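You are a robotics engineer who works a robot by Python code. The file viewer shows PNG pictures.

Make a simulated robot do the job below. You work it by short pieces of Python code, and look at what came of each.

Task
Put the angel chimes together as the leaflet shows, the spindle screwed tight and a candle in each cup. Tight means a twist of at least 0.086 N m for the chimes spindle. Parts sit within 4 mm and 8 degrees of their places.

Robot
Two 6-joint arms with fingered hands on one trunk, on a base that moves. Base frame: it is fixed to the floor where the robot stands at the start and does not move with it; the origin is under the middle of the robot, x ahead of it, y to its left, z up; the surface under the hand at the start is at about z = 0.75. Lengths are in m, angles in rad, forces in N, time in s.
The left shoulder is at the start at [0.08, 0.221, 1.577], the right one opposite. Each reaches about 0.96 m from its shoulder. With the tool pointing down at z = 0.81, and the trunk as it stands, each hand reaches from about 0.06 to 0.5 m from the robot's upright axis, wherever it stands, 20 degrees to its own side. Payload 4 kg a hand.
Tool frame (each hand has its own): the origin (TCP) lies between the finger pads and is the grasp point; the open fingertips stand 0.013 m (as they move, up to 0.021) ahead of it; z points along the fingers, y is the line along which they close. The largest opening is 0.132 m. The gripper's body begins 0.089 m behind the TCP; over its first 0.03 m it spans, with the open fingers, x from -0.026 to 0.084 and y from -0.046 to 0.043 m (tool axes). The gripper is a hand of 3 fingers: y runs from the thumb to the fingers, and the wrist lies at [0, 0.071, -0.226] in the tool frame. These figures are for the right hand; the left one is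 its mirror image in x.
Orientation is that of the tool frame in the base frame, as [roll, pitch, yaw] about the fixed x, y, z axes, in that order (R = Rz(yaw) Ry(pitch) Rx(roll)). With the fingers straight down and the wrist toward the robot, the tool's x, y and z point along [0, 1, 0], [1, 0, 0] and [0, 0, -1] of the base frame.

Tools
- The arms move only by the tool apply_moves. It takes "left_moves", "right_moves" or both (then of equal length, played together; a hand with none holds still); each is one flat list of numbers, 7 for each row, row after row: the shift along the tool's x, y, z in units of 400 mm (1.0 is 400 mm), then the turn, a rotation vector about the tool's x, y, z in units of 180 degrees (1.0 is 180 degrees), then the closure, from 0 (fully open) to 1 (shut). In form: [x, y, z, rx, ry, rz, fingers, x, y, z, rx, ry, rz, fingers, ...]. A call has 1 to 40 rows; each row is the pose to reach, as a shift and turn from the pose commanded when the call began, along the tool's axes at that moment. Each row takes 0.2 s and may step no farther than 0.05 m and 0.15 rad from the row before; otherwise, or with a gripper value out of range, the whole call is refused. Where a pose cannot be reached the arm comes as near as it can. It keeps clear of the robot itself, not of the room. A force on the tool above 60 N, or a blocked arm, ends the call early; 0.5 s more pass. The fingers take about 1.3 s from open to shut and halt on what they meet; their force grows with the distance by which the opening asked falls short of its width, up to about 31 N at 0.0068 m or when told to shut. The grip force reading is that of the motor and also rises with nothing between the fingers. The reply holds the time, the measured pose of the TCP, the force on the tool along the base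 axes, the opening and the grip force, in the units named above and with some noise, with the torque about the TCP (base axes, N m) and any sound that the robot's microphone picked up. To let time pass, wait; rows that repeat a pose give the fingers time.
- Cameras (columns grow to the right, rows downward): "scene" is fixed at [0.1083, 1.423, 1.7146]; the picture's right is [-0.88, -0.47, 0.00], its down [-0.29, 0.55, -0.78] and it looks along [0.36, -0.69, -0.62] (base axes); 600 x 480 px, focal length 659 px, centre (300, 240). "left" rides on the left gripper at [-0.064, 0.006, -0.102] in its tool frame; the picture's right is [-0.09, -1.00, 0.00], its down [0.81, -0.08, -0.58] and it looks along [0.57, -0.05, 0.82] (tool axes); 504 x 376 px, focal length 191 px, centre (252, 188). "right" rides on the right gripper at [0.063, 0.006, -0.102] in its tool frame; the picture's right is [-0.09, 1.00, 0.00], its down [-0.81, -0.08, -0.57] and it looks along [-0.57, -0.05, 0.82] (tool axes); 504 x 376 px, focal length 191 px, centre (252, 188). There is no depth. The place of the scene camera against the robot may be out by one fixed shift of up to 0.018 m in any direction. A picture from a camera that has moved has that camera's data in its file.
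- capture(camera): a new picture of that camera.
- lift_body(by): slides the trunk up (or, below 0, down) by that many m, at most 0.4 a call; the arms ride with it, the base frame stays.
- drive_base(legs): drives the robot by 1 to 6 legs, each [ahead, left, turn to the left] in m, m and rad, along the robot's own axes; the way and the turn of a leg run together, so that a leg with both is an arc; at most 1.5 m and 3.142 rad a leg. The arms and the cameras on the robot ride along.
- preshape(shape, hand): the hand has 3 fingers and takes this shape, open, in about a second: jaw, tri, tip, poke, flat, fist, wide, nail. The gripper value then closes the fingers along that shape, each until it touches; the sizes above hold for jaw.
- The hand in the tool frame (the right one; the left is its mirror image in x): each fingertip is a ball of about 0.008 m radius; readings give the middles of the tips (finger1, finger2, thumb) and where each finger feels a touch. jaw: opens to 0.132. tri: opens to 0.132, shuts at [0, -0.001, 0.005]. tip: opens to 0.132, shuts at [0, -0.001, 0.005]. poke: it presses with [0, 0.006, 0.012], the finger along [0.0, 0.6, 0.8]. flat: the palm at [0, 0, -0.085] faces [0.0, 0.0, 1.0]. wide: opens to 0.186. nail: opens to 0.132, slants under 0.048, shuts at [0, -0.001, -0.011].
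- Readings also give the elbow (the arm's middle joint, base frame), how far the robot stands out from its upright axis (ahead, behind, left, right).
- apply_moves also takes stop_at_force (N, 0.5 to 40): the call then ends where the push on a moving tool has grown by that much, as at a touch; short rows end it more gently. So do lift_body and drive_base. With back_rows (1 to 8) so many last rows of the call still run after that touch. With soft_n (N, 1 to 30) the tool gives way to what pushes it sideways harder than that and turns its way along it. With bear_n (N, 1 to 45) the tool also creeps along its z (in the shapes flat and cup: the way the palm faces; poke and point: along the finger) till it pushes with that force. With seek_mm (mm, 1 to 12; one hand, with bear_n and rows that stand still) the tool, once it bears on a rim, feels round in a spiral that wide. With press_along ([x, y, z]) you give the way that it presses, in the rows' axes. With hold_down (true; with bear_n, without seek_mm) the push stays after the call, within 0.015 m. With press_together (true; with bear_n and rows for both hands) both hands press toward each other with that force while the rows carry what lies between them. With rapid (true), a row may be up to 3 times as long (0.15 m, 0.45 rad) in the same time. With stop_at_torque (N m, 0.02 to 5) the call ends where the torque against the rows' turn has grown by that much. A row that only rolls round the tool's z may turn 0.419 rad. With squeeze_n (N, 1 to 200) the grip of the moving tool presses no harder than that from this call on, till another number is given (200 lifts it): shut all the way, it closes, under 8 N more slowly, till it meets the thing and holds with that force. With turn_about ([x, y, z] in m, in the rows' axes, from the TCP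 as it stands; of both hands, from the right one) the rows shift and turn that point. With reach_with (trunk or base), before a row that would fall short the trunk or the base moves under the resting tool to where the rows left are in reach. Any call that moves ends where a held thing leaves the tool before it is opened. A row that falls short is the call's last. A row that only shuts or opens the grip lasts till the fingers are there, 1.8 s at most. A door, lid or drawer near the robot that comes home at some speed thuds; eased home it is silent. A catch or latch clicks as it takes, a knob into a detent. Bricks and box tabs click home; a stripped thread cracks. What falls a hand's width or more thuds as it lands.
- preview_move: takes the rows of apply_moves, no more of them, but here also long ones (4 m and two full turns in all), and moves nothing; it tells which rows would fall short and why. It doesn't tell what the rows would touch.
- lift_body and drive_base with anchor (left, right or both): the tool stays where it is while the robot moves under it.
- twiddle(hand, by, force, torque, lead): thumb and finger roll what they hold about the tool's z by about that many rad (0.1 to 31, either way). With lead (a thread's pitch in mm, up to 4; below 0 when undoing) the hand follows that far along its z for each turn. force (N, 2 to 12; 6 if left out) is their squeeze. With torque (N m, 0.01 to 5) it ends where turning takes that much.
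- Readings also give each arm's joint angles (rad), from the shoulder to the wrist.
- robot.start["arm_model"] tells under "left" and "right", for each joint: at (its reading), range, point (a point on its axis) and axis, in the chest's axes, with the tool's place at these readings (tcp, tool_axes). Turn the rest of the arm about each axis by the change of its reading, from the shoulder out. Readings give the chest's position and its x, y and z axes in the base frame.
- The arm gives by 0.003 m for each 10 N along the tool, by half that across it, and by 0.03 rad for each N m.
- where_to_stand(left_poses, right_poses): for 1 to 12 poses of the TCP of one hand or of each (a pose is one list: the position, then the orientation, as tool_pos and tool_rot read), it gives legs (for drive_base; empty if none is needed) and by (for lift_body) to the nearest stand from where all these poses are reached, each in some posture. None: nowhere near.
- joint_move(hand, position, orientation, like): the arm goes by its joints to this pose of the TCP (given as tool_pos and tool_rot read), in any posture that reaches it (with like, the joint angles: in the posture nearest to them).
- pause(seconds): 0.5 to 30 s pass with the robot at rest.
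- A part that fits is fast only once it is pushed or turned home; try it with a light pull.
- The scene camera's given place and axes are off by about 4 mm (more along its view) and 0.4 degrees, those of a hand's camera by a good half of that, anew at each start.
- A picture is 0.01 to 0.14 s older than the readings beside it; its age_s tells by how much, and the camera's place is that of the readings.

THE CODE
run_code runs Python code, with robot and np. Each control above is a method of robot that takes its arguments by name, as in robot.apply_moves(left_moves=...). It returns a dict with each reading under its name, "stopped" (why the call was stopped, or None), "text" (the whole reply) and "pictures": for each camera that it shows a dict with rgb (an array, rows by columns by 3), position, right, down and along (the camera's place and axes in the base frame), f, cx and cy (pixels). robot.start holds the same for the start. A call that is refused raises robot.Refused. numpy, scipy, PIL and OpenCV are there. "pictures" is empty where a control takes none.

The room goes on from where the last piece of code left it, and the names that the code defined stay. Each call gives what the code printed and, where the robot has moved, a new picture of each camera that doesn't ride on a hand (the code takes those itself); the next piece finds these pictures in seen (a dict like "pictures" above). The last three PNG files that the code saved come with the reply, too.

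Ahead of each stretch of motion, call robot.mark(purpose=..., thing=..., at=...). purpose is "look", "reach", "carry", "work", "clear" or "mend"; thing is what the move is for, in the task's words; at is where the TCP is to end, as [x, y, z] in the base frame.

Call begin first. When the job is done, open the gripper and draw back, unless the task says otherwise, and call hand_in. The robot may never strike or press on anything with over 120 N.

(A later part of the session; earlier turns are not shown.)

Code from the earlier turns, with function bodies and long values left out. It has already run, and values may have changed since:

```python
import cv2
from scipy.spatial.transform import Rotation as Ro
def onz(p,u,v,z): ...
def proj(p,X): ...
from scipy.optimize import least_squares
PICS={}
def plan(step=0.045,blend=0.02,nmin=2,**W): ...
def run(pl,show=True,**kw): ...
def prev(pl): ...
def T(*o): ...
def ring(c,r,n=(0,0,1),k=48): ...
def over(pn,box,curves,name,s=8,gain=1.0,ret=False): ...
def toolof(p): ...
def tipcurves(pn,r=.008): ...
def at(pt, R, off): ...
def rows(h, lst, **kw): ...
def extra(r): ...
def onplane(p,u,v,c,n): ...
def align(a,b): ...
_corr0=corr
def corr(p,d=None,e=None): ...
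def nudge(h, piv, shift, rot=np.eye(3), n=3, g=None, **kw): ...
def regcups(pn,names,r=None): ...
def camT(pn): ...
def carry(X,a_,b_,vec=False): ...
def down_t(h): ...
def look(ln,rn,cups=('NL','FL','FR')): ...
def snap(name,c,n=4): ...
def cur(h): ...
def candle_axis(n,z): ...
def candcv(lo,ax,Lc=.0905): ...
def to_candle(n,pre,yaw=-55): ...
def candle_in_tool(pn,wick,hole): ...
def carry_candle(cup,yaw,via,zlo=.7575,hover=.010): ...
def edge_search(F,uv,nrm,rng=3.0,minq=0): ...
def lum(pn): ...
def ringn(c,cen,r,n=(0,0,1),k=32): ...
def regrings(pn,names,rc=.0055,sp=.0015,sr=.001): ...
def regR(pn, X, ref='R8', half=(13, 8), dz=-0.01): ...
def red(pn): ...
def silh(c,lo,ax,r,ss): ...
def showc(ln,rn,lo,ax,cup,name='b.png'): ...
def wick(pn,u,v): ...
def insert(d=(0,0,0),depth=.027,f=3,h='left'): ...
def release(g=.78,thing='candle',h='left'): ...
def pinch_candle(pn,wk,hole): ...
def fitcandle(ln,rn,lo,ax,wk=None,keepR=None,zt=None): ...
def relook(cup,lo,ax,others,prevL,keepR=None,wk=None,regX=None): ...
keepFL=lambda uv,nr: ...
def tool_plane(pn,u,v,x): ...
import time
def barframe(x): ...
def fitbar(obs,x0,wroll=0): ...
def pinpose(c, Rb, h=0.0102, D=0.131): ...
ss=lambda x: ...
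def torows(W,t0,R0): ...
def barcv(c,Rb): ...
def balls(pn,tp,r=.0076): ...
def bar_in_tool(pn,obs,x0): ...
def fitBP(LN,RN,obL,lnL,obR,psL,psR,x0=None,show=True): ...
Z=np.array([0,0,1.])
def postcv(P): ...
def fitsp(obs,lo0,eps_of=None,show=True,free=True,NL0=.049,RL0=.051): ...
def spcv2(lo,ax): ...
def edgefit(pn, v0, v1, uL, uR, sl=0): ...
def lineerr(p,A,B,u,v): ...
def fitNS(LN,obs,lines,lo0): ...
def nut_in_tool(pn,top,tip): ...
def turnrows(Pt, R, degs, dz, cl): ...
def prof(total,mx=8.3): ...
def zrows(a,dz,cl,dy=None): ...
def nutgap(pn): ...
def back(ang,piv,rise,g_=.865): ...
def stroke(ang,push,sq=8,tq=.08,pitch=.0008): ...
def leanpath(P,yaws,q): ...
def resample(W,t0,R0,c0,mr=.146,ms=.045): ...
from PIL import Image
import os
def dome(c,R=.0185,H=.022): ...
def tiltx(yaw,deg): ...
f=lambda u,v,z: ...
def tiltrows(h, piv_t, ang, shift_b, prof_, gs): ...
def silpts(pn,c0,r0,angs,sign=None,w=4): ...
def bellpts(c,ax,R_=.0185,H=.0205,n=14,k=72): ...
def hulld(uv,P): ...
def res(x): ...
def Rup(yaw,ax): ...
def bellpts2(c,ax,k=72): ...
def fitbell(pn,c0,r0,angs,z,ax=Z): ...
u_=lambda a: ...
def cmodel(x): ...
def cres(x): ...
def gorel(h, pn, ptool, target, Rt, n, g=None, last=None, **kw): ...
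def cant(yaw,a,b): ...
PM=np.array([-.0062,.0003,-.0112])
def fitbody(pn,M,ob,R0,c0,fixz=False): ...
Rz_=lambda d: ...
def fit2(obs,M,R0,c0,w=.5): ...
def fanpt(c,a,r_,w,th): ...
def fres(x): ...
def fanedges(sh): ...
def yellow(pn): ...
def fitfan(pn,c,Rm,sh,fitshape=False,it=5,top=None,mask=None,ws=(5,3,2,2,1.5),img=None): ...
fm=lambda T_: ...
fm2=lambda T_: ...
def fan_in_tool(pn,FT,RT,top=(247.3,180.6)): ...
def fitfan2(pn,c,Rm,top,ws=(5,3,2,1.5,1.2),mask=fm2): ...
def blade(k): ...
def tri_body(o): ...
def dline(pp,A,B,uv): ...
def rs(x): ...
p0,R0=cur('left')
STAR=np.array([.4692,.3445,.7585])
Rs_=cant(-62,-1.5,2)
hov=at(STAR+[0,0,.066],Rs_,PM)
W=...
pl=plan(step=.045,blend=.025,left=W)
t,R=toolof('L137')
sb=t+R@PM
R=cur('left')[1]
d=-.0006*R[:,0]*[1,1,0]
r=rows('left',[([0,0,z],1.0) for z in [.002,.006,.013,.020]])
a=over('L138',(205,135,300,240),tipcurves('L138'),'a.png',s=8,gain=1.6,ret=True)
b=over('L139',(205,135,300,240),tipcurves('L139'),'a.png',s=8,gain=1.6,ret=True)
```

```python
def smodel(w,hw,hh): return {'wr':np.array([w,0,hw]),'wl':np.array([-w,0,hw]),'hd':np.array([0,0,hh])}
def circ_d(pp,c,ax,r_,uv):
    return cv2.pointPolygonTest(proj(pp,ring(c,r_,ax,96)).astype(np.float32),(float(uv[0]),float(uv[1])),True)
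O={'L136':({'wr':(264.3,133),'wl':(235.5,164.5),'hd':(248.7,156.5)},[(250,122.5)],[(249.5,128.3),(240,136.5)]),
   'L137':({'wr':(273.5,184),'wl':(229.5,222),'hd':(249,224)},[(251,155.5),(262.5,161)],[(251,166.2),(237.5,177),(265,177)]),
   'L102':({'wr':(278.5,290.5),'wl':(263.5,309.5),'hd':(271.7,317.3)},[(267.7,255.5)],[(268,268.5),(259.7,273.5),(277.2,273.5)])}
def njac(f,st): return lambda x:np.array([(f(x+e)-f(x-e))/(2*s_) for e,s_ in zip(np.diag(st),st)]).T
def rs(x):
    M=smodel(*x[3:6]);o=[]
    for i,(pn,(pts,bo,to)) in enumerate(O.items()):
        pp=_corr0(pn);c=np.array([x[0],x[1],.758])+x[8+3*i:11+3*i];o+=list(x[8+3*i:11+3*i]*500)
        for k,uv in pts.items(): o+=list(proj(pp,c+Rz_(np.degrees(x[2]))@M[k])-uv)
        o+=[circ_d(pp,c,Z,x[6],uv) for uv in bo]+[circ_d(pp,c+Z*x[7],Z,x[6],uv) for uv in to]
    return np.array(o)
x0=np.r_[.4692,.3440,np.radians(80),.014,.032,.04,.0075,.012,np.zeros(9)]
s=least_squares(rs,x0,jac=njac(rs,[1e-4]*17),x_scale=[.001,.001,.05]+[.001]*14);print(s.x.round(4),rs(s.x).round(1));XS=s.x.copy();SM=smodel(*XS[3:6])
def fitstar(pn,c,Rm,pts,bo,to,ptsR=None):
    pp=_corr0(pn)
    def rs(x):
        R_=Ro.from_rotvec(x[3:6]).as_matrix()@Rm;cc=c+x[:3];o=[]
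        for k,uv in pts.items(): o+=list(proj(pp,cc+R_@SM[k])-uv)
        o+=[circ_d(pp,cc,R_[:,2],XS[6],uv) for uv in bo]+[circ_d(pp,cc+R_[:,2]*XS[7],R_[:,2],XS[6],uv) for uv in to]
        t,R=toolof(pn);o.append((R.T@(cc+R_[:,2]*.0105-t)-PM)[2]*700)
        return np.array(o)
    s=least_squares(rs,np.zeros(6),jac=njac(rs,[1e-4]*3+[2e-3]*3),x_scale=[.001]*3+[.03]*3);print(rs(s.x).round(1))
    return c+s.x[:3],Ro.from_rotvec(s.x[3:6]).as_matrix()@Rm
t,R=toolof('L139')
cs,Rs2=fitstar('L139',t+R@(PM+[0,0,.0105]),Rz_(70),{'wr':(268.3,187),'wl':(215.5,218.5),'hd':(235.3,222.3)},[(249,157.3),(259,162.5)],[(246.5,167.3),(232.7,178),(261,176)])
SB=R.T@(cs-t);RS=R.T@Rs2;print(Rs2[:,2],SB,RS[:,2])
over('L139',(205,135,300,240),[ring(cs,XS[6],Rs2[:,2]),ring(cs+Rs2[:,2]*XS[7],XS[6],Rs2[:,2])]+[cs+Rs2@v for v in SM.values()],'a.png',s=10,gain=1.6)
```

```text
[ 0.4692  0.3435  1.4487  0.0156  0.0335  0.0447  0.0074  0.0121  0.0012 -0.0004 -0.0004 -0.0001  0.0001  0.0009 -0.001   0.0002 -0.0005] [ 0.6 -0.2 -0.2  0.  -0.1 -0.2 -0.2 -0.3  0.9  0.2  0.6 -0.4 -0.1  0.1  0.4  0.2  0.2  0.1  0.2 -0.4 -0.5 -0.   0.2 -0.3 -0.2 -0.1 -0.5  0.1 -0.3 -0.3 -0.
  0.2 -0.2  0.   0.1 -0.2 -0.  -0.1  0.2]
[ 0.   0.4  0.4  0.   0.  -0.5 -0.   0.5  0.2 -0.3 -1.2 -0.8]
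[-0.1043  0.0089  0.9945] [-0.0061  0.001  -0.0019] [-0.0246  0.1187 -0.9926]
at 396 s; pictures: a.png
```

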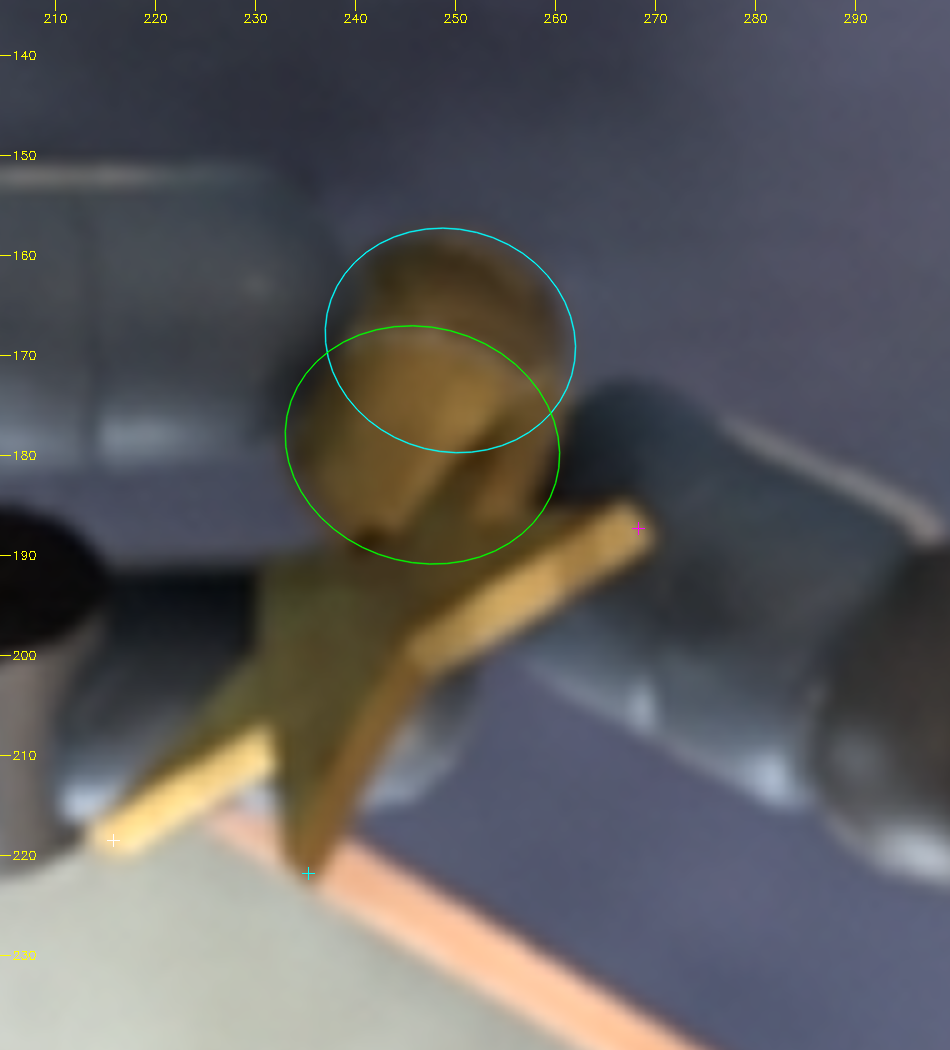

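```python
AXS=RS[:,2];Rb=Rup(-55,AXS);p0,R0=cur('left');PINC=np.array([.645,.0938,1.0045])
W=[(p0+[.005,-.005,.09],Rup(-60,AXS)),(at([.56,.21,1.035],Rb,SB),Rb),(at(PINC+[0,0,.025],Rb,SB),Rb)]
pl=plan(step=.04,blend=.05,left=W);r=prev(pl)
if 'every row is in reach' in r['text']:
    robot.mark(purpose='carry',thing='top piece',at=W[-1][0].tolist())
    r=run(pl);time.sleep(.8);extra(r);snap('L140','left');snap('R140','right');snap('S46','scene')
    t,R=toolof('L140');cs=t+R@SB
    over('L140',(205,110,300,240),[ring(cs,XS[6]),np.array([cs,cs-[0,0,.04]])]+[cs+R@RS@v for v in SM.values()],'a.png',s=10,gain=1.3)
    over('R140',(225,260,295,335),[],'b.png',s=14,gain=1.2)
```

```text
[16] every row is in reach
left fingertips at the last pose, as now bent (base frame): [[0.632, 0.092, 1.04], [0.653, 0.078, 1.042], [0.658, 0.096, 1.04]]
t 400.8 stopped: None
  left [0.65, 0.0903, 1.0289] [173.32   1.15 -55.23] F [0.2, -0.2, -0.4] M [-0.02, -0.03, -0.02] gap 0.0045 g 8.5
  right [0.5524, -0.0256, 0.9332] [ 179.74   29.97 -125.25] F [-1.0, -0.8, -0.7] M [0.06, 0.01, 0.01] gap 0.1318 g 0.1
   left_fingertips [[-0.0129, 0.0137, -0.0106], [0.0116, 0.0045, -0.0127], [0.0005, -0.0111, -0.0128]]
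   left_touch [[-0.0088, 0.0077, -0.0094], None, [-0.0036, -0.0046, -0.012]]
   right_fingertips [[0.0129, 0.0738, 0.0045], [-0.0122, 0.0744, 0.0051], [-0.0008, -0.0755, 0.004]]
   left joints allow a turn about the tool's z of [1.047, -0.524]
at 401 s; pictures: scene, a.png, b.png
```

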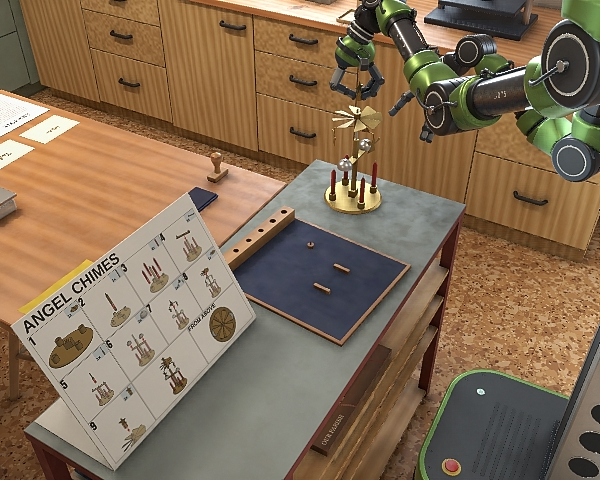

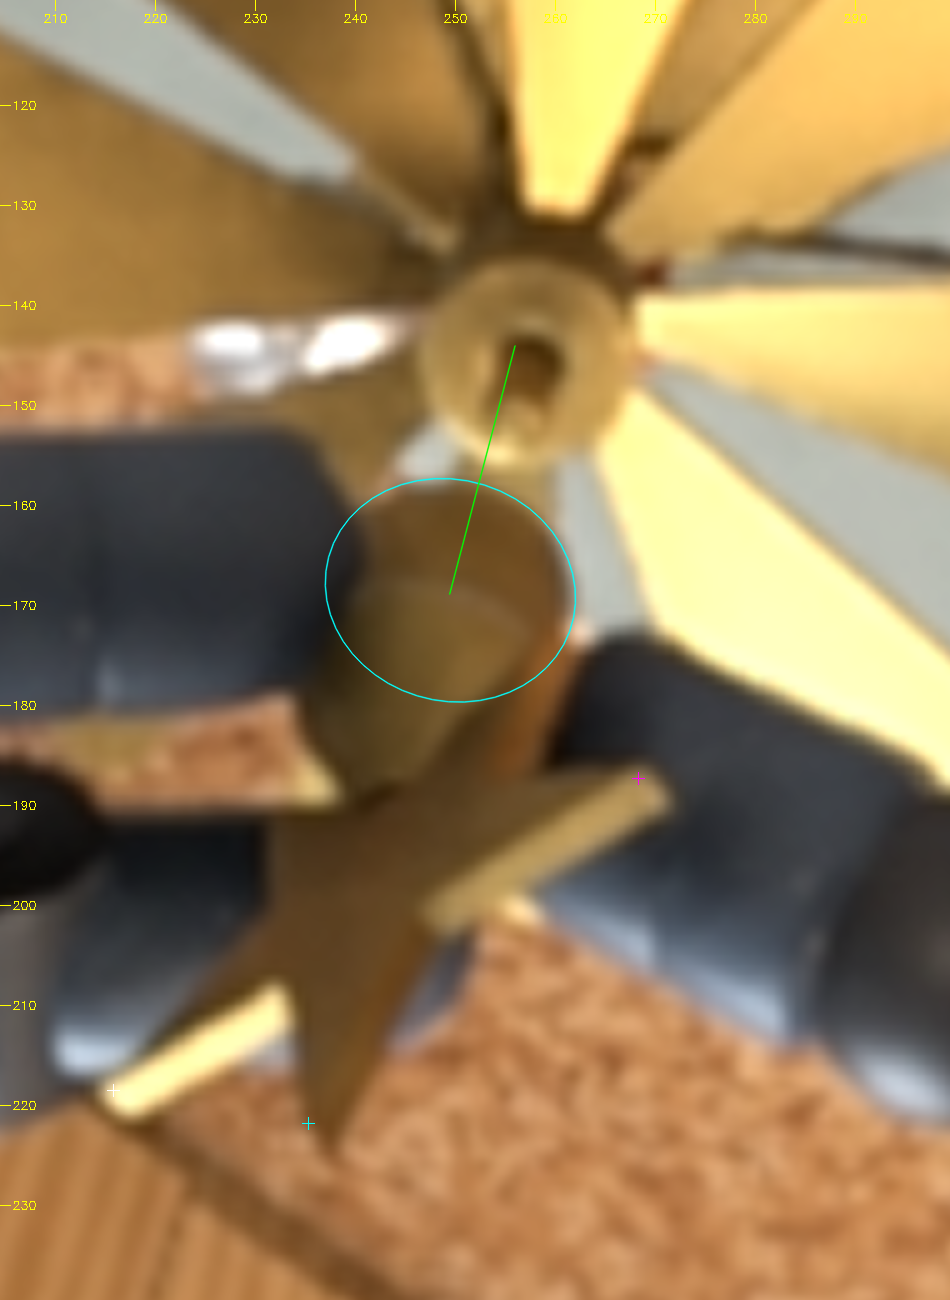

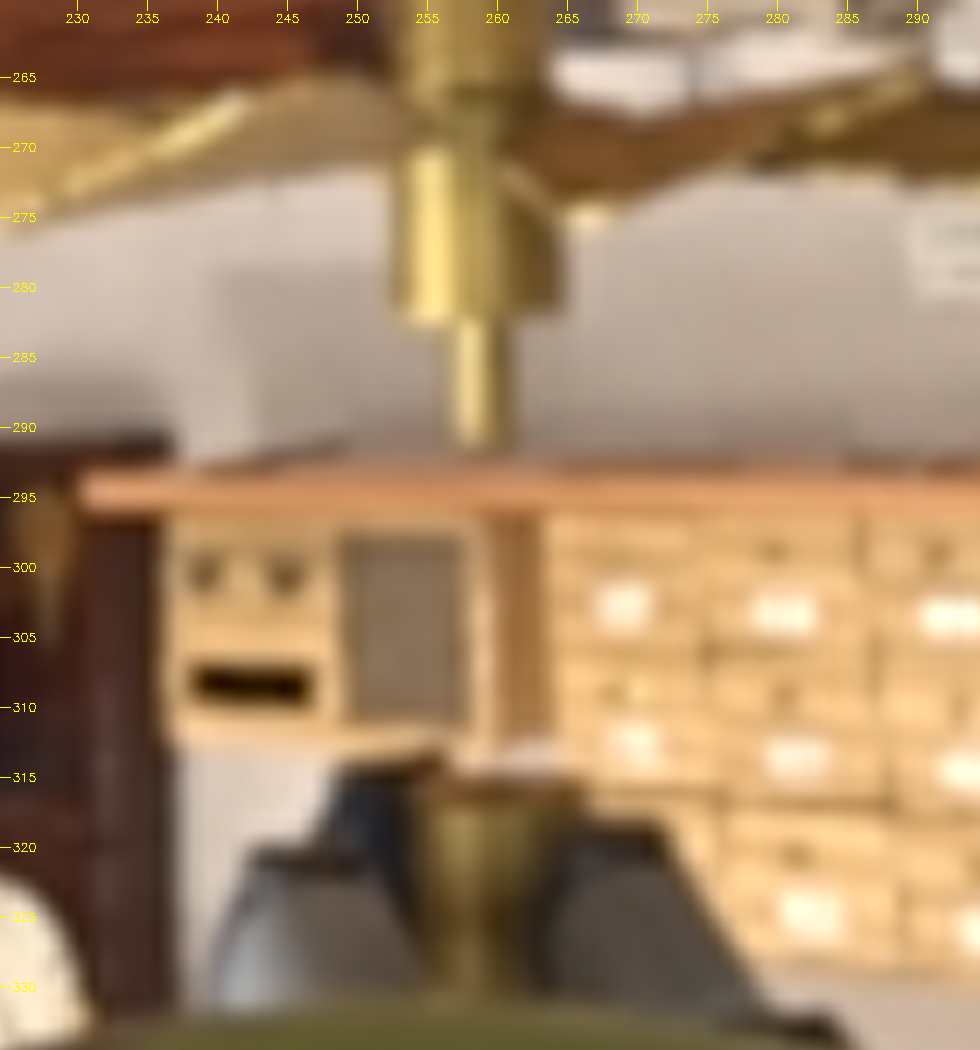

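```python
t,R=toolof('L140');p=_corr0('L140');q=corr('R140')
cs,Rs2=fitstar('L140',t+R@SB,R@RS,{'wr':(269.8,188),'wl':(216.5,219.3),'hd':(237.3,224)},[(250,157.7),(260.3,165)],[(247,167.5),(233.7,180),(262,177)])
SB=R.T@(cs-t);RS=R.T@Rs2;print(t,cs,Rs2[:,2],SB)
gap=(onplane(q,260.2,316.3,cs,u_(np.radians(52)))-onplane(q,259,291.5,cs,u_(np.radians(52))));print('gap',gap,gap@u_(np.radians(142)))
zt=cs[2]-gap[2]
a=onz(p,256,151.7,zt)-cs;b=onz(p,257.2,146,zt-.0102)-cs;print(a,b,[(x@u_(np.radians(35)),x@u_(np.radians(142))) for x in (a,b)])
cf,Rf=fitfan2('L140',np.r_[cs[:2],zt-.0224],Rz_(120),(257.2,145.8),ws=(8,5,3,2,1.5),mask=fm2);print(Rf[:,2],cf+Rf[:,2]*.0224-cs)
al=((a+b)/2)@u_(np.radians(35));ac=-(gap@u_(np.radians(142)))*.7+.3*((a+b)/2)@u_(np.radians(142))
d=np.r_[np.linalg.solve(np.array([u_(np.radians(35))[:2],u_(np.radians(142))[:2]]),[al,ac]),-(gap[2]-.004)];print(d)
robot.mark(purpose='carry',thing='top piece',at=(t+d).tolist())
r=gorel('left','L140',SB,cs+d,align(Rs2[:,2],Z)@cur('left')[1],4);time.sleep(.7)
snap('L141','left');snap('R141','right')
t,R=toolof('L141');cs=t+R@SB
over('L141',(205,110,300,240),[ring(cs,XS[6]),np.array([cs,cs-[0,0,.04]])]+[cs+R@RS@v for v in SM.values()],'a.png',s=10,gain=1.3)
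over('R141',(235,265,285,325),[],'b.png',s=18,gain=1.2)
```

```text
[ 0.1  0.5  0.5  0.1  0.  -0.8  0.1  0.9 -0.1  0.1 -1.4 -0.9]
[0.6481 0.0884 1.0279] [0.6441 0.093  1.0301] [0.0139 0.0065 0.9999] [-0.0061  0.0009 -0.002 ]
gap [ 0.0001 -0.0001  0.0245] -0.00018147362294836157
[ 0.0007  0.0013 -0.0245] [ 0.0005  0.0013 -0.0347] [(np.float64(0.0013151090035177745), np.float64(0.0002551795061954395)), (np.float64(0.0012011237352021799), np.float64(0.00039870279006456544))]
L140 n 83 rms 0.53
[0.0475 0.0152 0.9988] [ 0.0013  0.0013 -0.0268]
[ 0.0007  0.0012 -0.0205]
t 401.9 stopped: None
  left [0.6501, 0.0913, 1.0082] [174.24   0.92 -55.18] F [-0.2, 0.4, -0.5] M [-0.02, 0.02, -0.02] gap 0.0045 g 7.7
  right [0.5524, -0.0256, 0.9333] [ 179.74   29.97 -125.25] F [-0.1, -0.7, -0.6] M [0.0, 0.03, -0.01] gap 0.1318 g 0.0
at 402 s; pictures: scene, a.png, b.png
```

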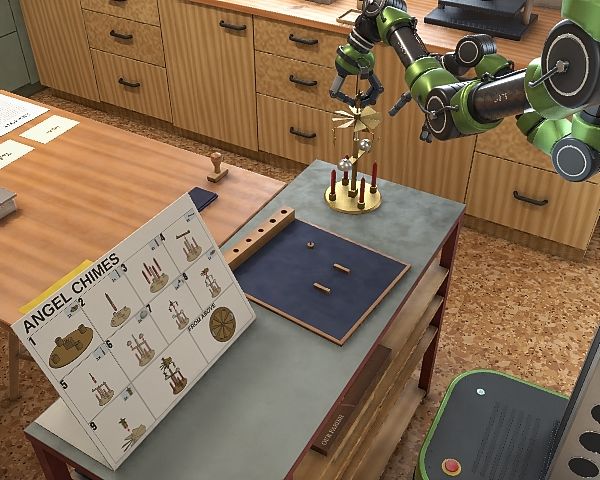

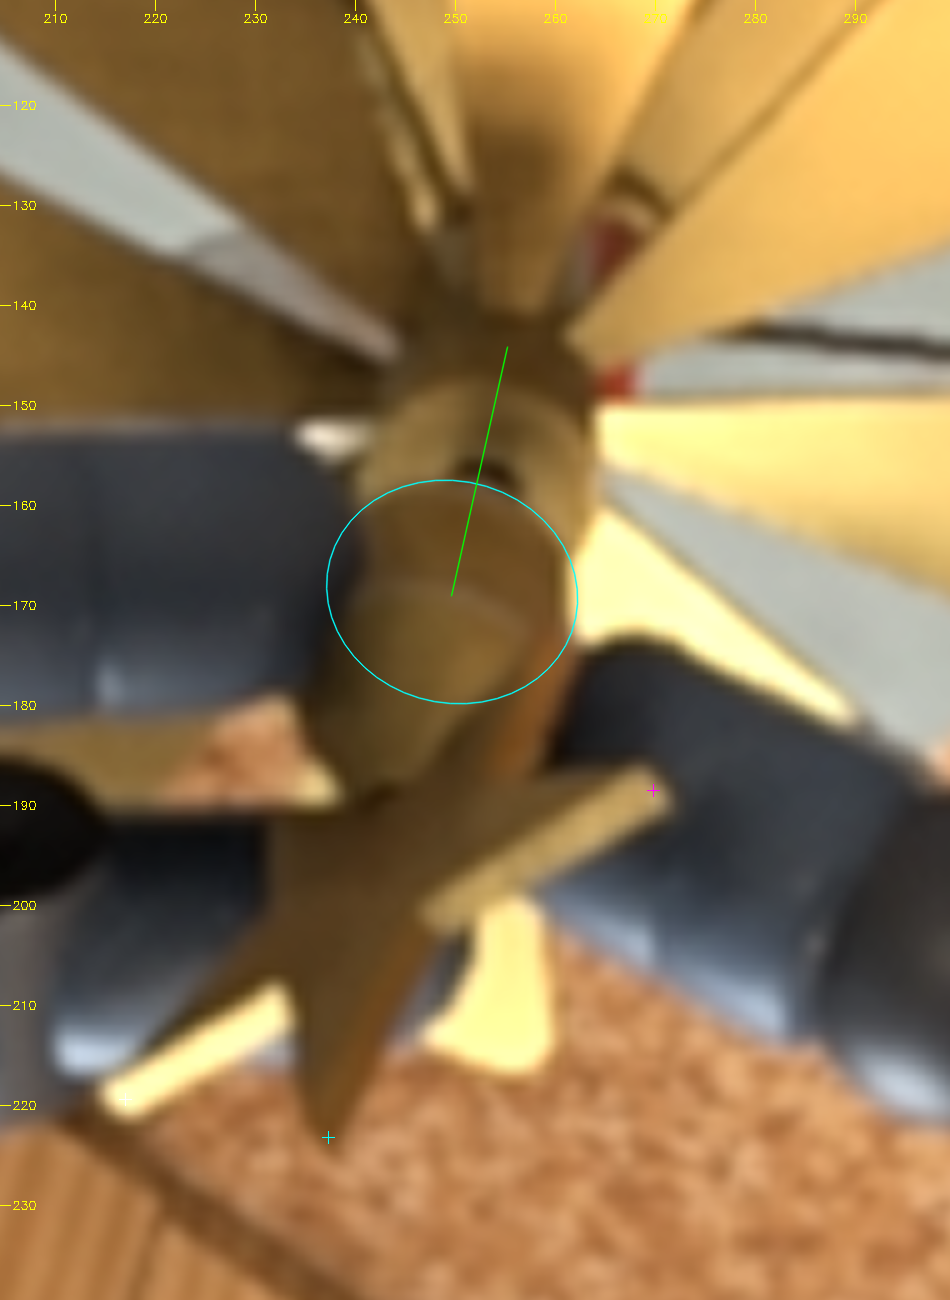

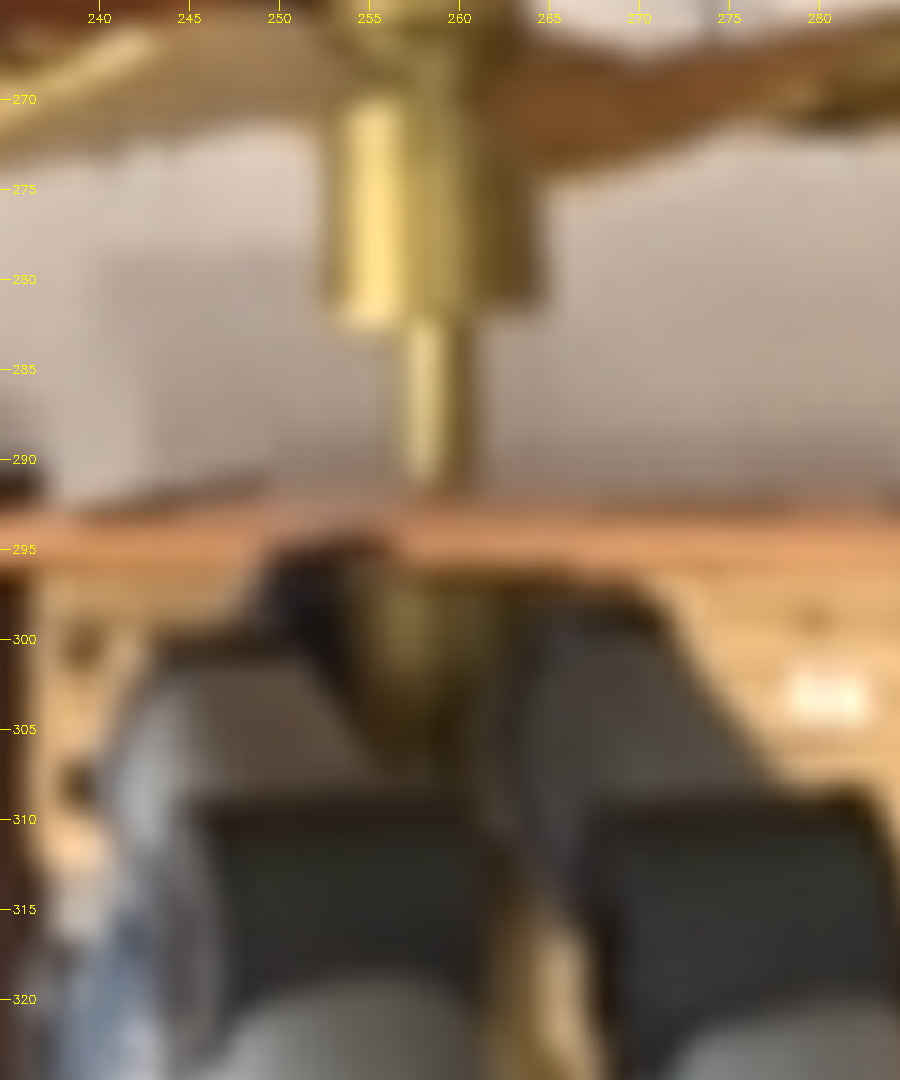

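```python
robot.mark(purpose='carry',thing='top piece',at=[0.6506,0.0914,0.993])
d=np.array([.0005,.0001,0]);z0=cur('left')[0][2]
r=rows('left',[(d-[0,0,z],1.0) for z in np.arange(.002,.0195,.002)],stop_at_force=2);time.sleep(.7);extra(r)
snap('L142','left');snap('R142','right');print('down',z0-cur('left')[0][2])
over('L142',(205,110,300,240),[],'a.png',s=8,gain=1.3)
over('R142',(215,240,305,325),[],'b.png',s=12,gain=1.3)
```

```text
t 404.4 stopped: stopped in row 9 (left hand): the force on the tool changed by as much as was asked; the commanded pose now lies on the row's line, as far along as the tool got
  left [0.6514, 0.0914, 0.9931] [174.24   0.92 -55.18] F [-0.2, 0.1, 0.6] M [-0.02, 0.0, -0.02] gap 0.0044 g 7.8
  right [0.5534, -0.026, 0.9333] [ 179.74   29.97 -125.25] F [-0.3, 0.5, -1.1] M [-0.01, 0.02, 0.02] gap 0.1318 g 0.0
   left_fingertips [[-0.0129, 0.0137, -0.0106], [0.0116, 0.0045, -0.0127], [0.0005, -0.0111, -0.0128]]
   left_touch [[-0.0088, 0.0083, -0.01], None, [-0.0031, -0.0047, -0.012]]
   right_fingertips [[0.0129, 0.0738, 0.0045], [-0.0122, 0.0744, 0.0051], [-0.0008, -0.0755, 0.004]]
   left joints allow a turn about the tool's z of [1.047, -0.873]
   stopped in row 9 (left hand) the force on the tool changed by as much as was asked; the commanded pose now lies on the row's line, as far along as the tool got
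down 0.015322525779088547
at 405 s; pictures: scene, a.png, b.png
```

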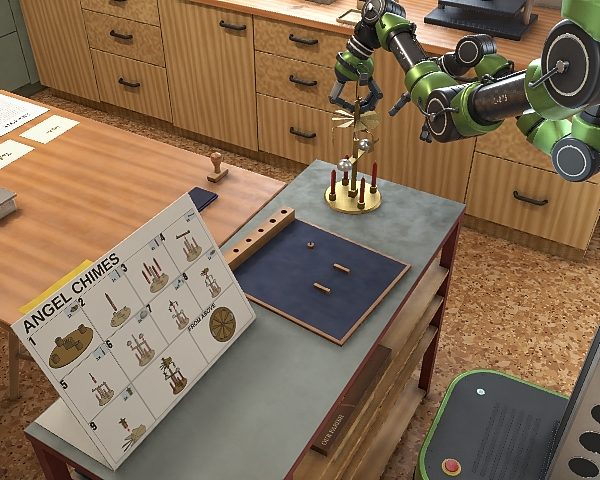

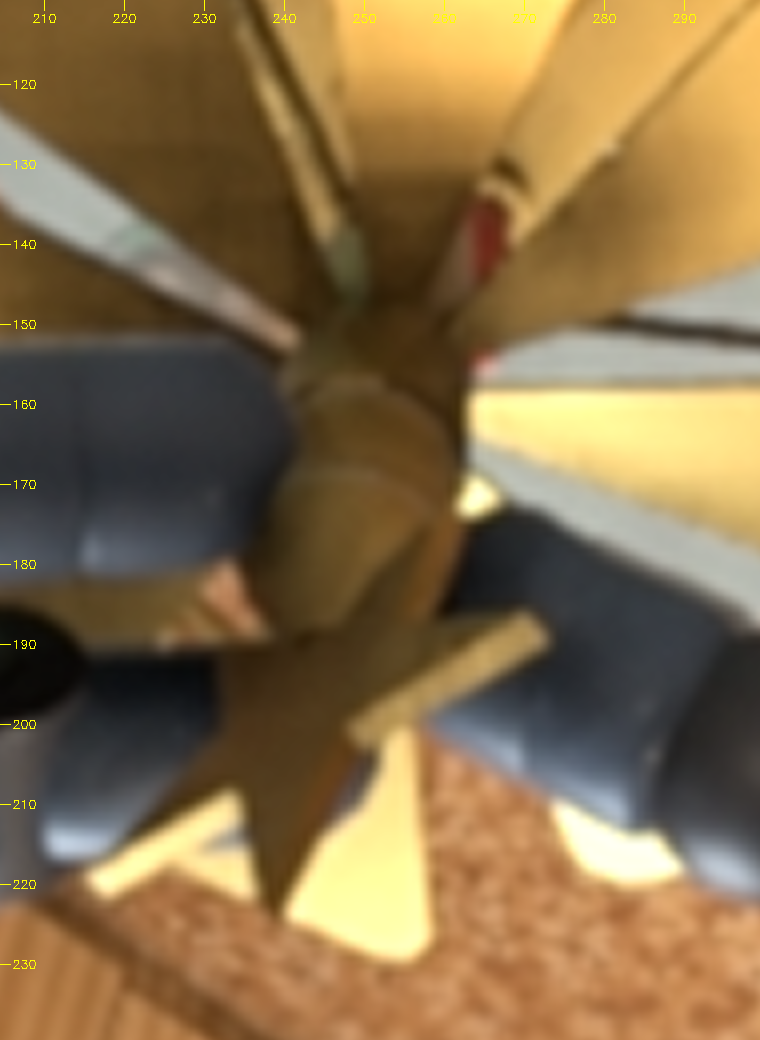

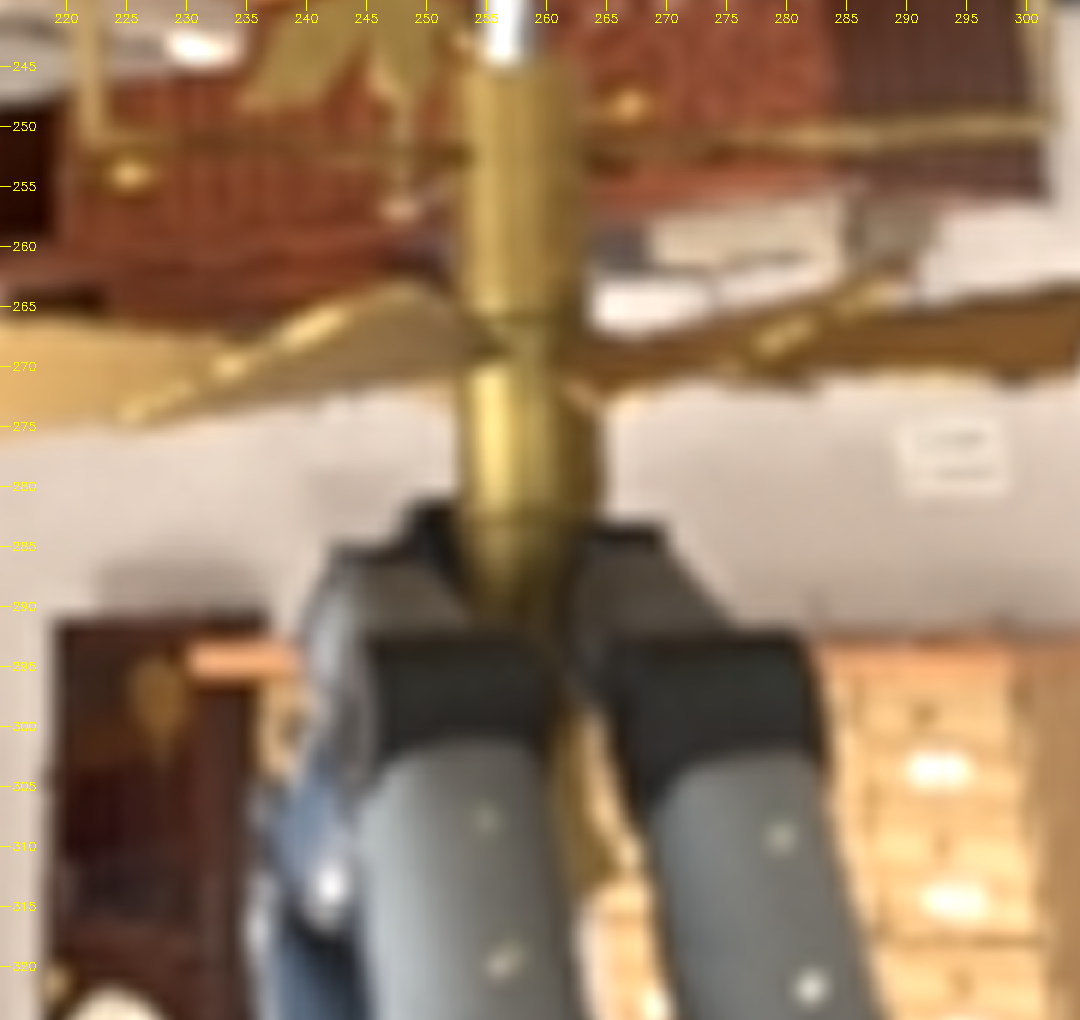

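```python
snap('S47','scene',16)
src=np.float32([[12,327],[189,193],[255.5,318],[115,469]]);dst=np.float32([[0,0],[1400,0],[1400,1000],[0,1000]])
H=cv2.getPerspectiveTransform(src,dst)
Image.fromarray(np.clip(cv2.warpPerspective(PICS['S47']['rgb'].astype(np.float32),H,(1400,1000),flags=cv2.INTER_LANCZOS4)*1.2,0,255).astype(np.uint8)).save('a.png')
c3=T(('S47',189,193),('R98',331,318)) if False else None
print(sorted(os.listdir('pics'))[:10],len(os.listdir('pics')))
ims=[cv2.resize(np.clip(PICS[k]['rgb'],0,255).astype(np.uint8),(504,376)) for k in ['L0','L1','L2','L3','L4','L5']]
Image.fromarray(np.vstack([np.hstack(ims[:3]),np.hstack(ims[3:])])).save('b.png')
```

```text
['000_left.json', '000_left.png', '000_right.json', '000_right.png', '000_scene.json', '000_scene.png', '001_scene.json', '001_scene.png', '002_scene.json', '002_scene.png'] 3202
at 405 s; pictures: a.png, b.png
```

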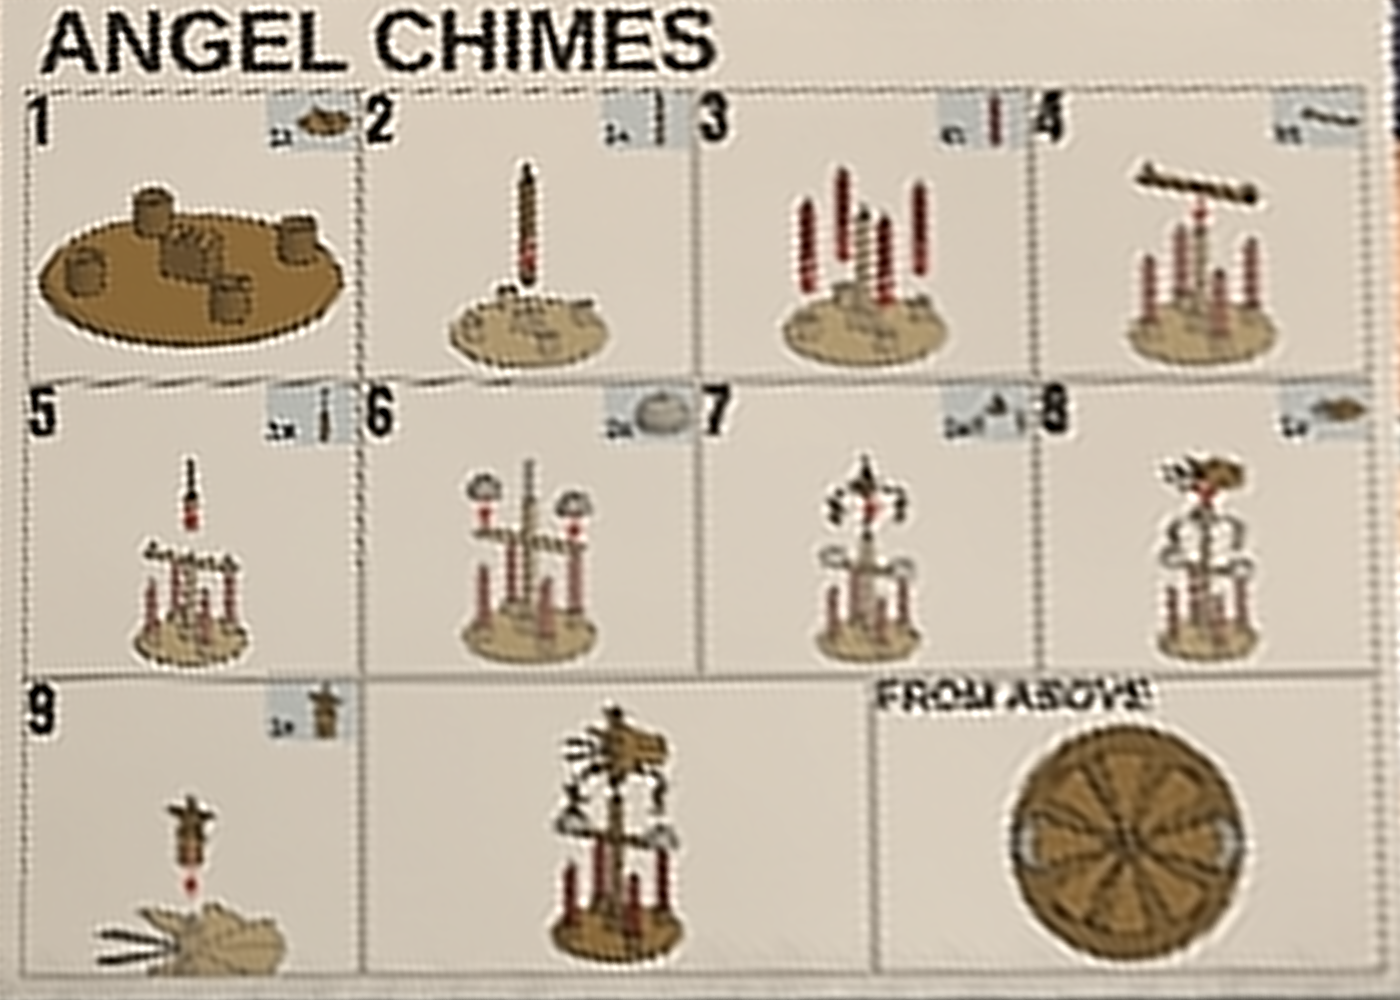

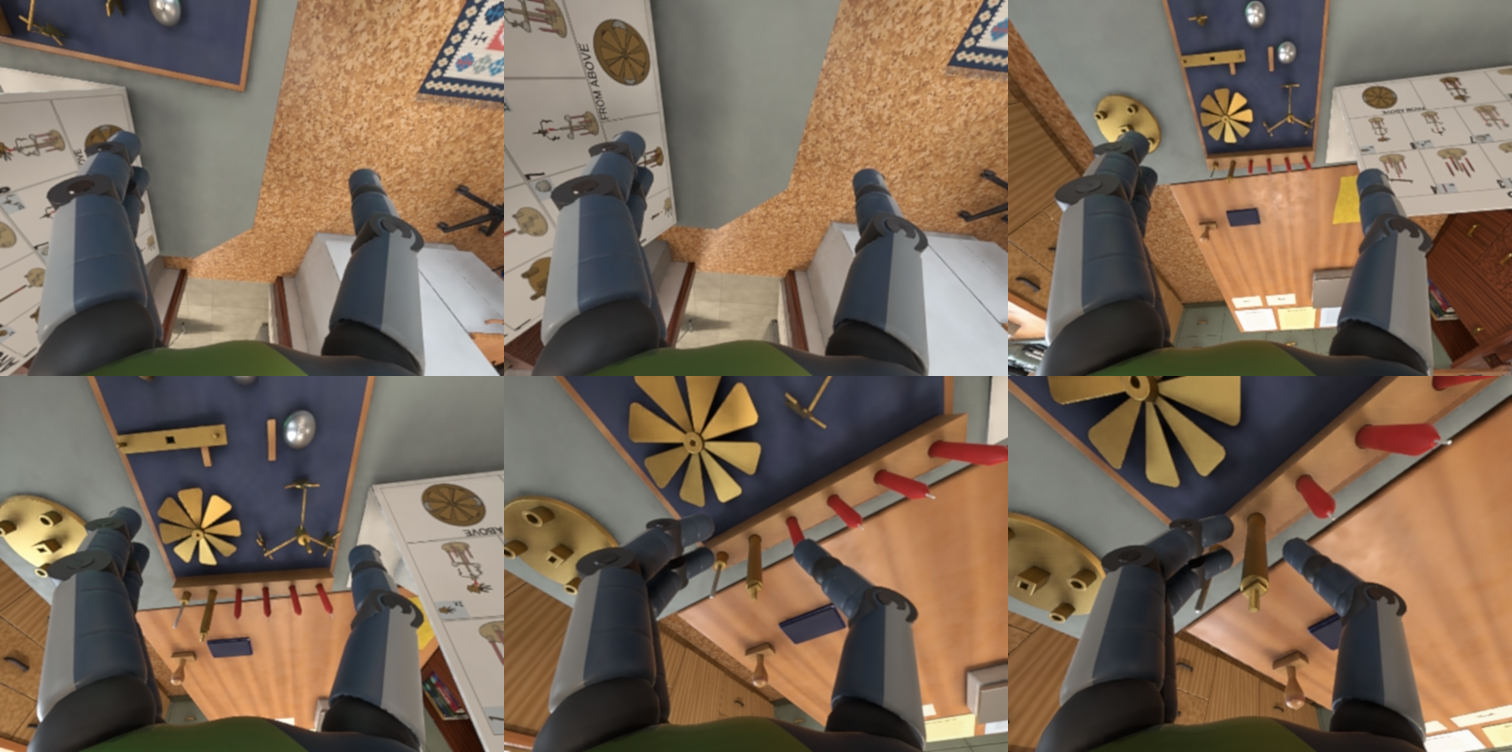

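```python
p0,R0=cur('left')
end=np.array([.50,.27,1.07])
robot.mark(purpose='clear',thing='top piece',at=end.tolist())
r=rows('left',[([0,0,0],.64)]);extra(r)
W=[(p0+[0,0,.08],R0,.64),(np.array([.59,.16,1.08]),R0,.45),(end,-60,0.0)]
pl=plan(step=.04,blend=.02,left=W);r=prev(pl)
if 'every row is in reach' in r['text']:
    r=run(pl);time.sleep(1.5);extra(r);snap('L143','left');snap('R143','right',8);snap('S48','scene',8)
    im=over('R143',(190,110,330,335),[],'b.png',s=6,gain=1.15,ret=True);Image.fromarray(im[::-1,::-1]).save('b.png')
    over('S48',(310,80,405,225),[],'a.png',s=9)
```

```text
t 405.9 stopped: None
  left [0.6513, 0.0917, 0.9931] [174.24   0.92 -55.18] F [-0.7, 0.0, 0.9] M [0.0, -0.02, 0.0] gap 0.0481 g 0.0
  right [0.5531, -0.0259, 0.9334] [ 179.74   29.97 -125.25] F [0.2, 0.5, -0.1] M [0.01, 0.01, 0.0] gap 0.1318 g 0.1
   left_mean force [0.07, -0.29, 0.09]
   left_fingertips [[-0.0111, 0.0322, -0.0103], [0.0123, 0.0309, -0.0109], [-0.0001, -0.0325, -0.0105]]
   right_mean force [-0.1, -0.03, 0.05]
   right_fingertips [[0.0129, 0.0738, 0.0045], [-0.0122, 0.0744, 0.0051], [-0.0008, -0.0755, 0.004]]
   left joints allow a turn about the tool's z of [1.047, -0.873]
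[11] left hand would fall short: row 6, 7, 8, 9, 10, 11 (row 6: joint 5 at its end (1 is at the shoulder); short by 0.021 m and 0.0 rad; the last pose is in reach with the trunk moved by 0.05 m; with reach_with the robot looks for a place from which the rows are in reach)
left fingertips at the last pose, as now bent (base frame): [[0.466, 0.264, 1.081], [0.479, 0.244, 1.082], [0.528, 0.286, 1.082]]
at 406 s; pictures: scene
```

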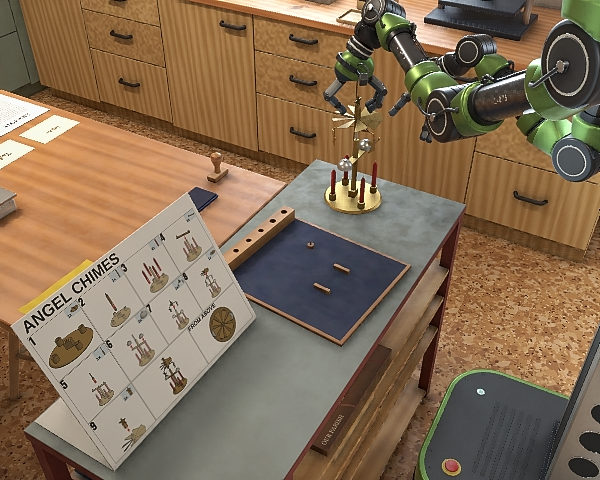

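```python
p0,R0=cur('left');end=np.array([.52,.31,.99])
W=[(p0+[0,0,.064],R0,.64),(np.array([.60,.175,1.048]),R0,.5),(end,-60,0.0)]
pl=plan(step=.04,blend=.02,left=W);r=prev(pl)
if 'every row is in reach' in r['text']:
    robot.mark(purpose='clear',thing='top piece',at=end.tolist())
    r=run(pl);time.sleep(1.5);extra(r);snap('L143','left');snap('R143','right',8);snap('S48','scene',8)
    im=over('R143',(190,110,330,335),[],'b.png',s=6,gain=1.15,ret=True);Image.fromarray(np.ascontiguousarray(im[::-1,::-1])).save('b.png')
    over('S48',(310,80,405,225),[],'a.png',s=9)
```

```text
[12] every row is in reach
left fingertips at the last pose, as now bent (base frame): [[0.486, 0.304, 1.001], [0.499, 0.284, 1.002], [0.548, 0.326, 1.002]]
t 408.9 stopped: None
  left [0.5195, 0.3108, 0.9912] [179.79  -0.17 -59.87] F [0.4, 0.0, 0.3] M [-0.04, -0.01, -0.03] gap 0.1315 g 0.0
  right [0.5531, -0.0255, 0.9335] [ 179.74   29.97 -125.25] F [0.3, 0.8, -0.3] M [-0.02, -0.04, -0.01] gap 0.1318 g 0.1
   left_fingertips [[-0.0122, 0.0725, 0.0052], [0.0119, 0.0751, 0.0042], [-0.0001, -0.0748, 0.0046]]
   right_fingertips [[0.0129, 0.0738, 0.0045], [-0.0122, 0.0744, 0.0051], [-0.0008, -0.0755, 0.004]]
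   left joints allow a turn about the tool's z of [0.698, -0.175]
at 409 s; pictures: scene, b.png, a.png
```

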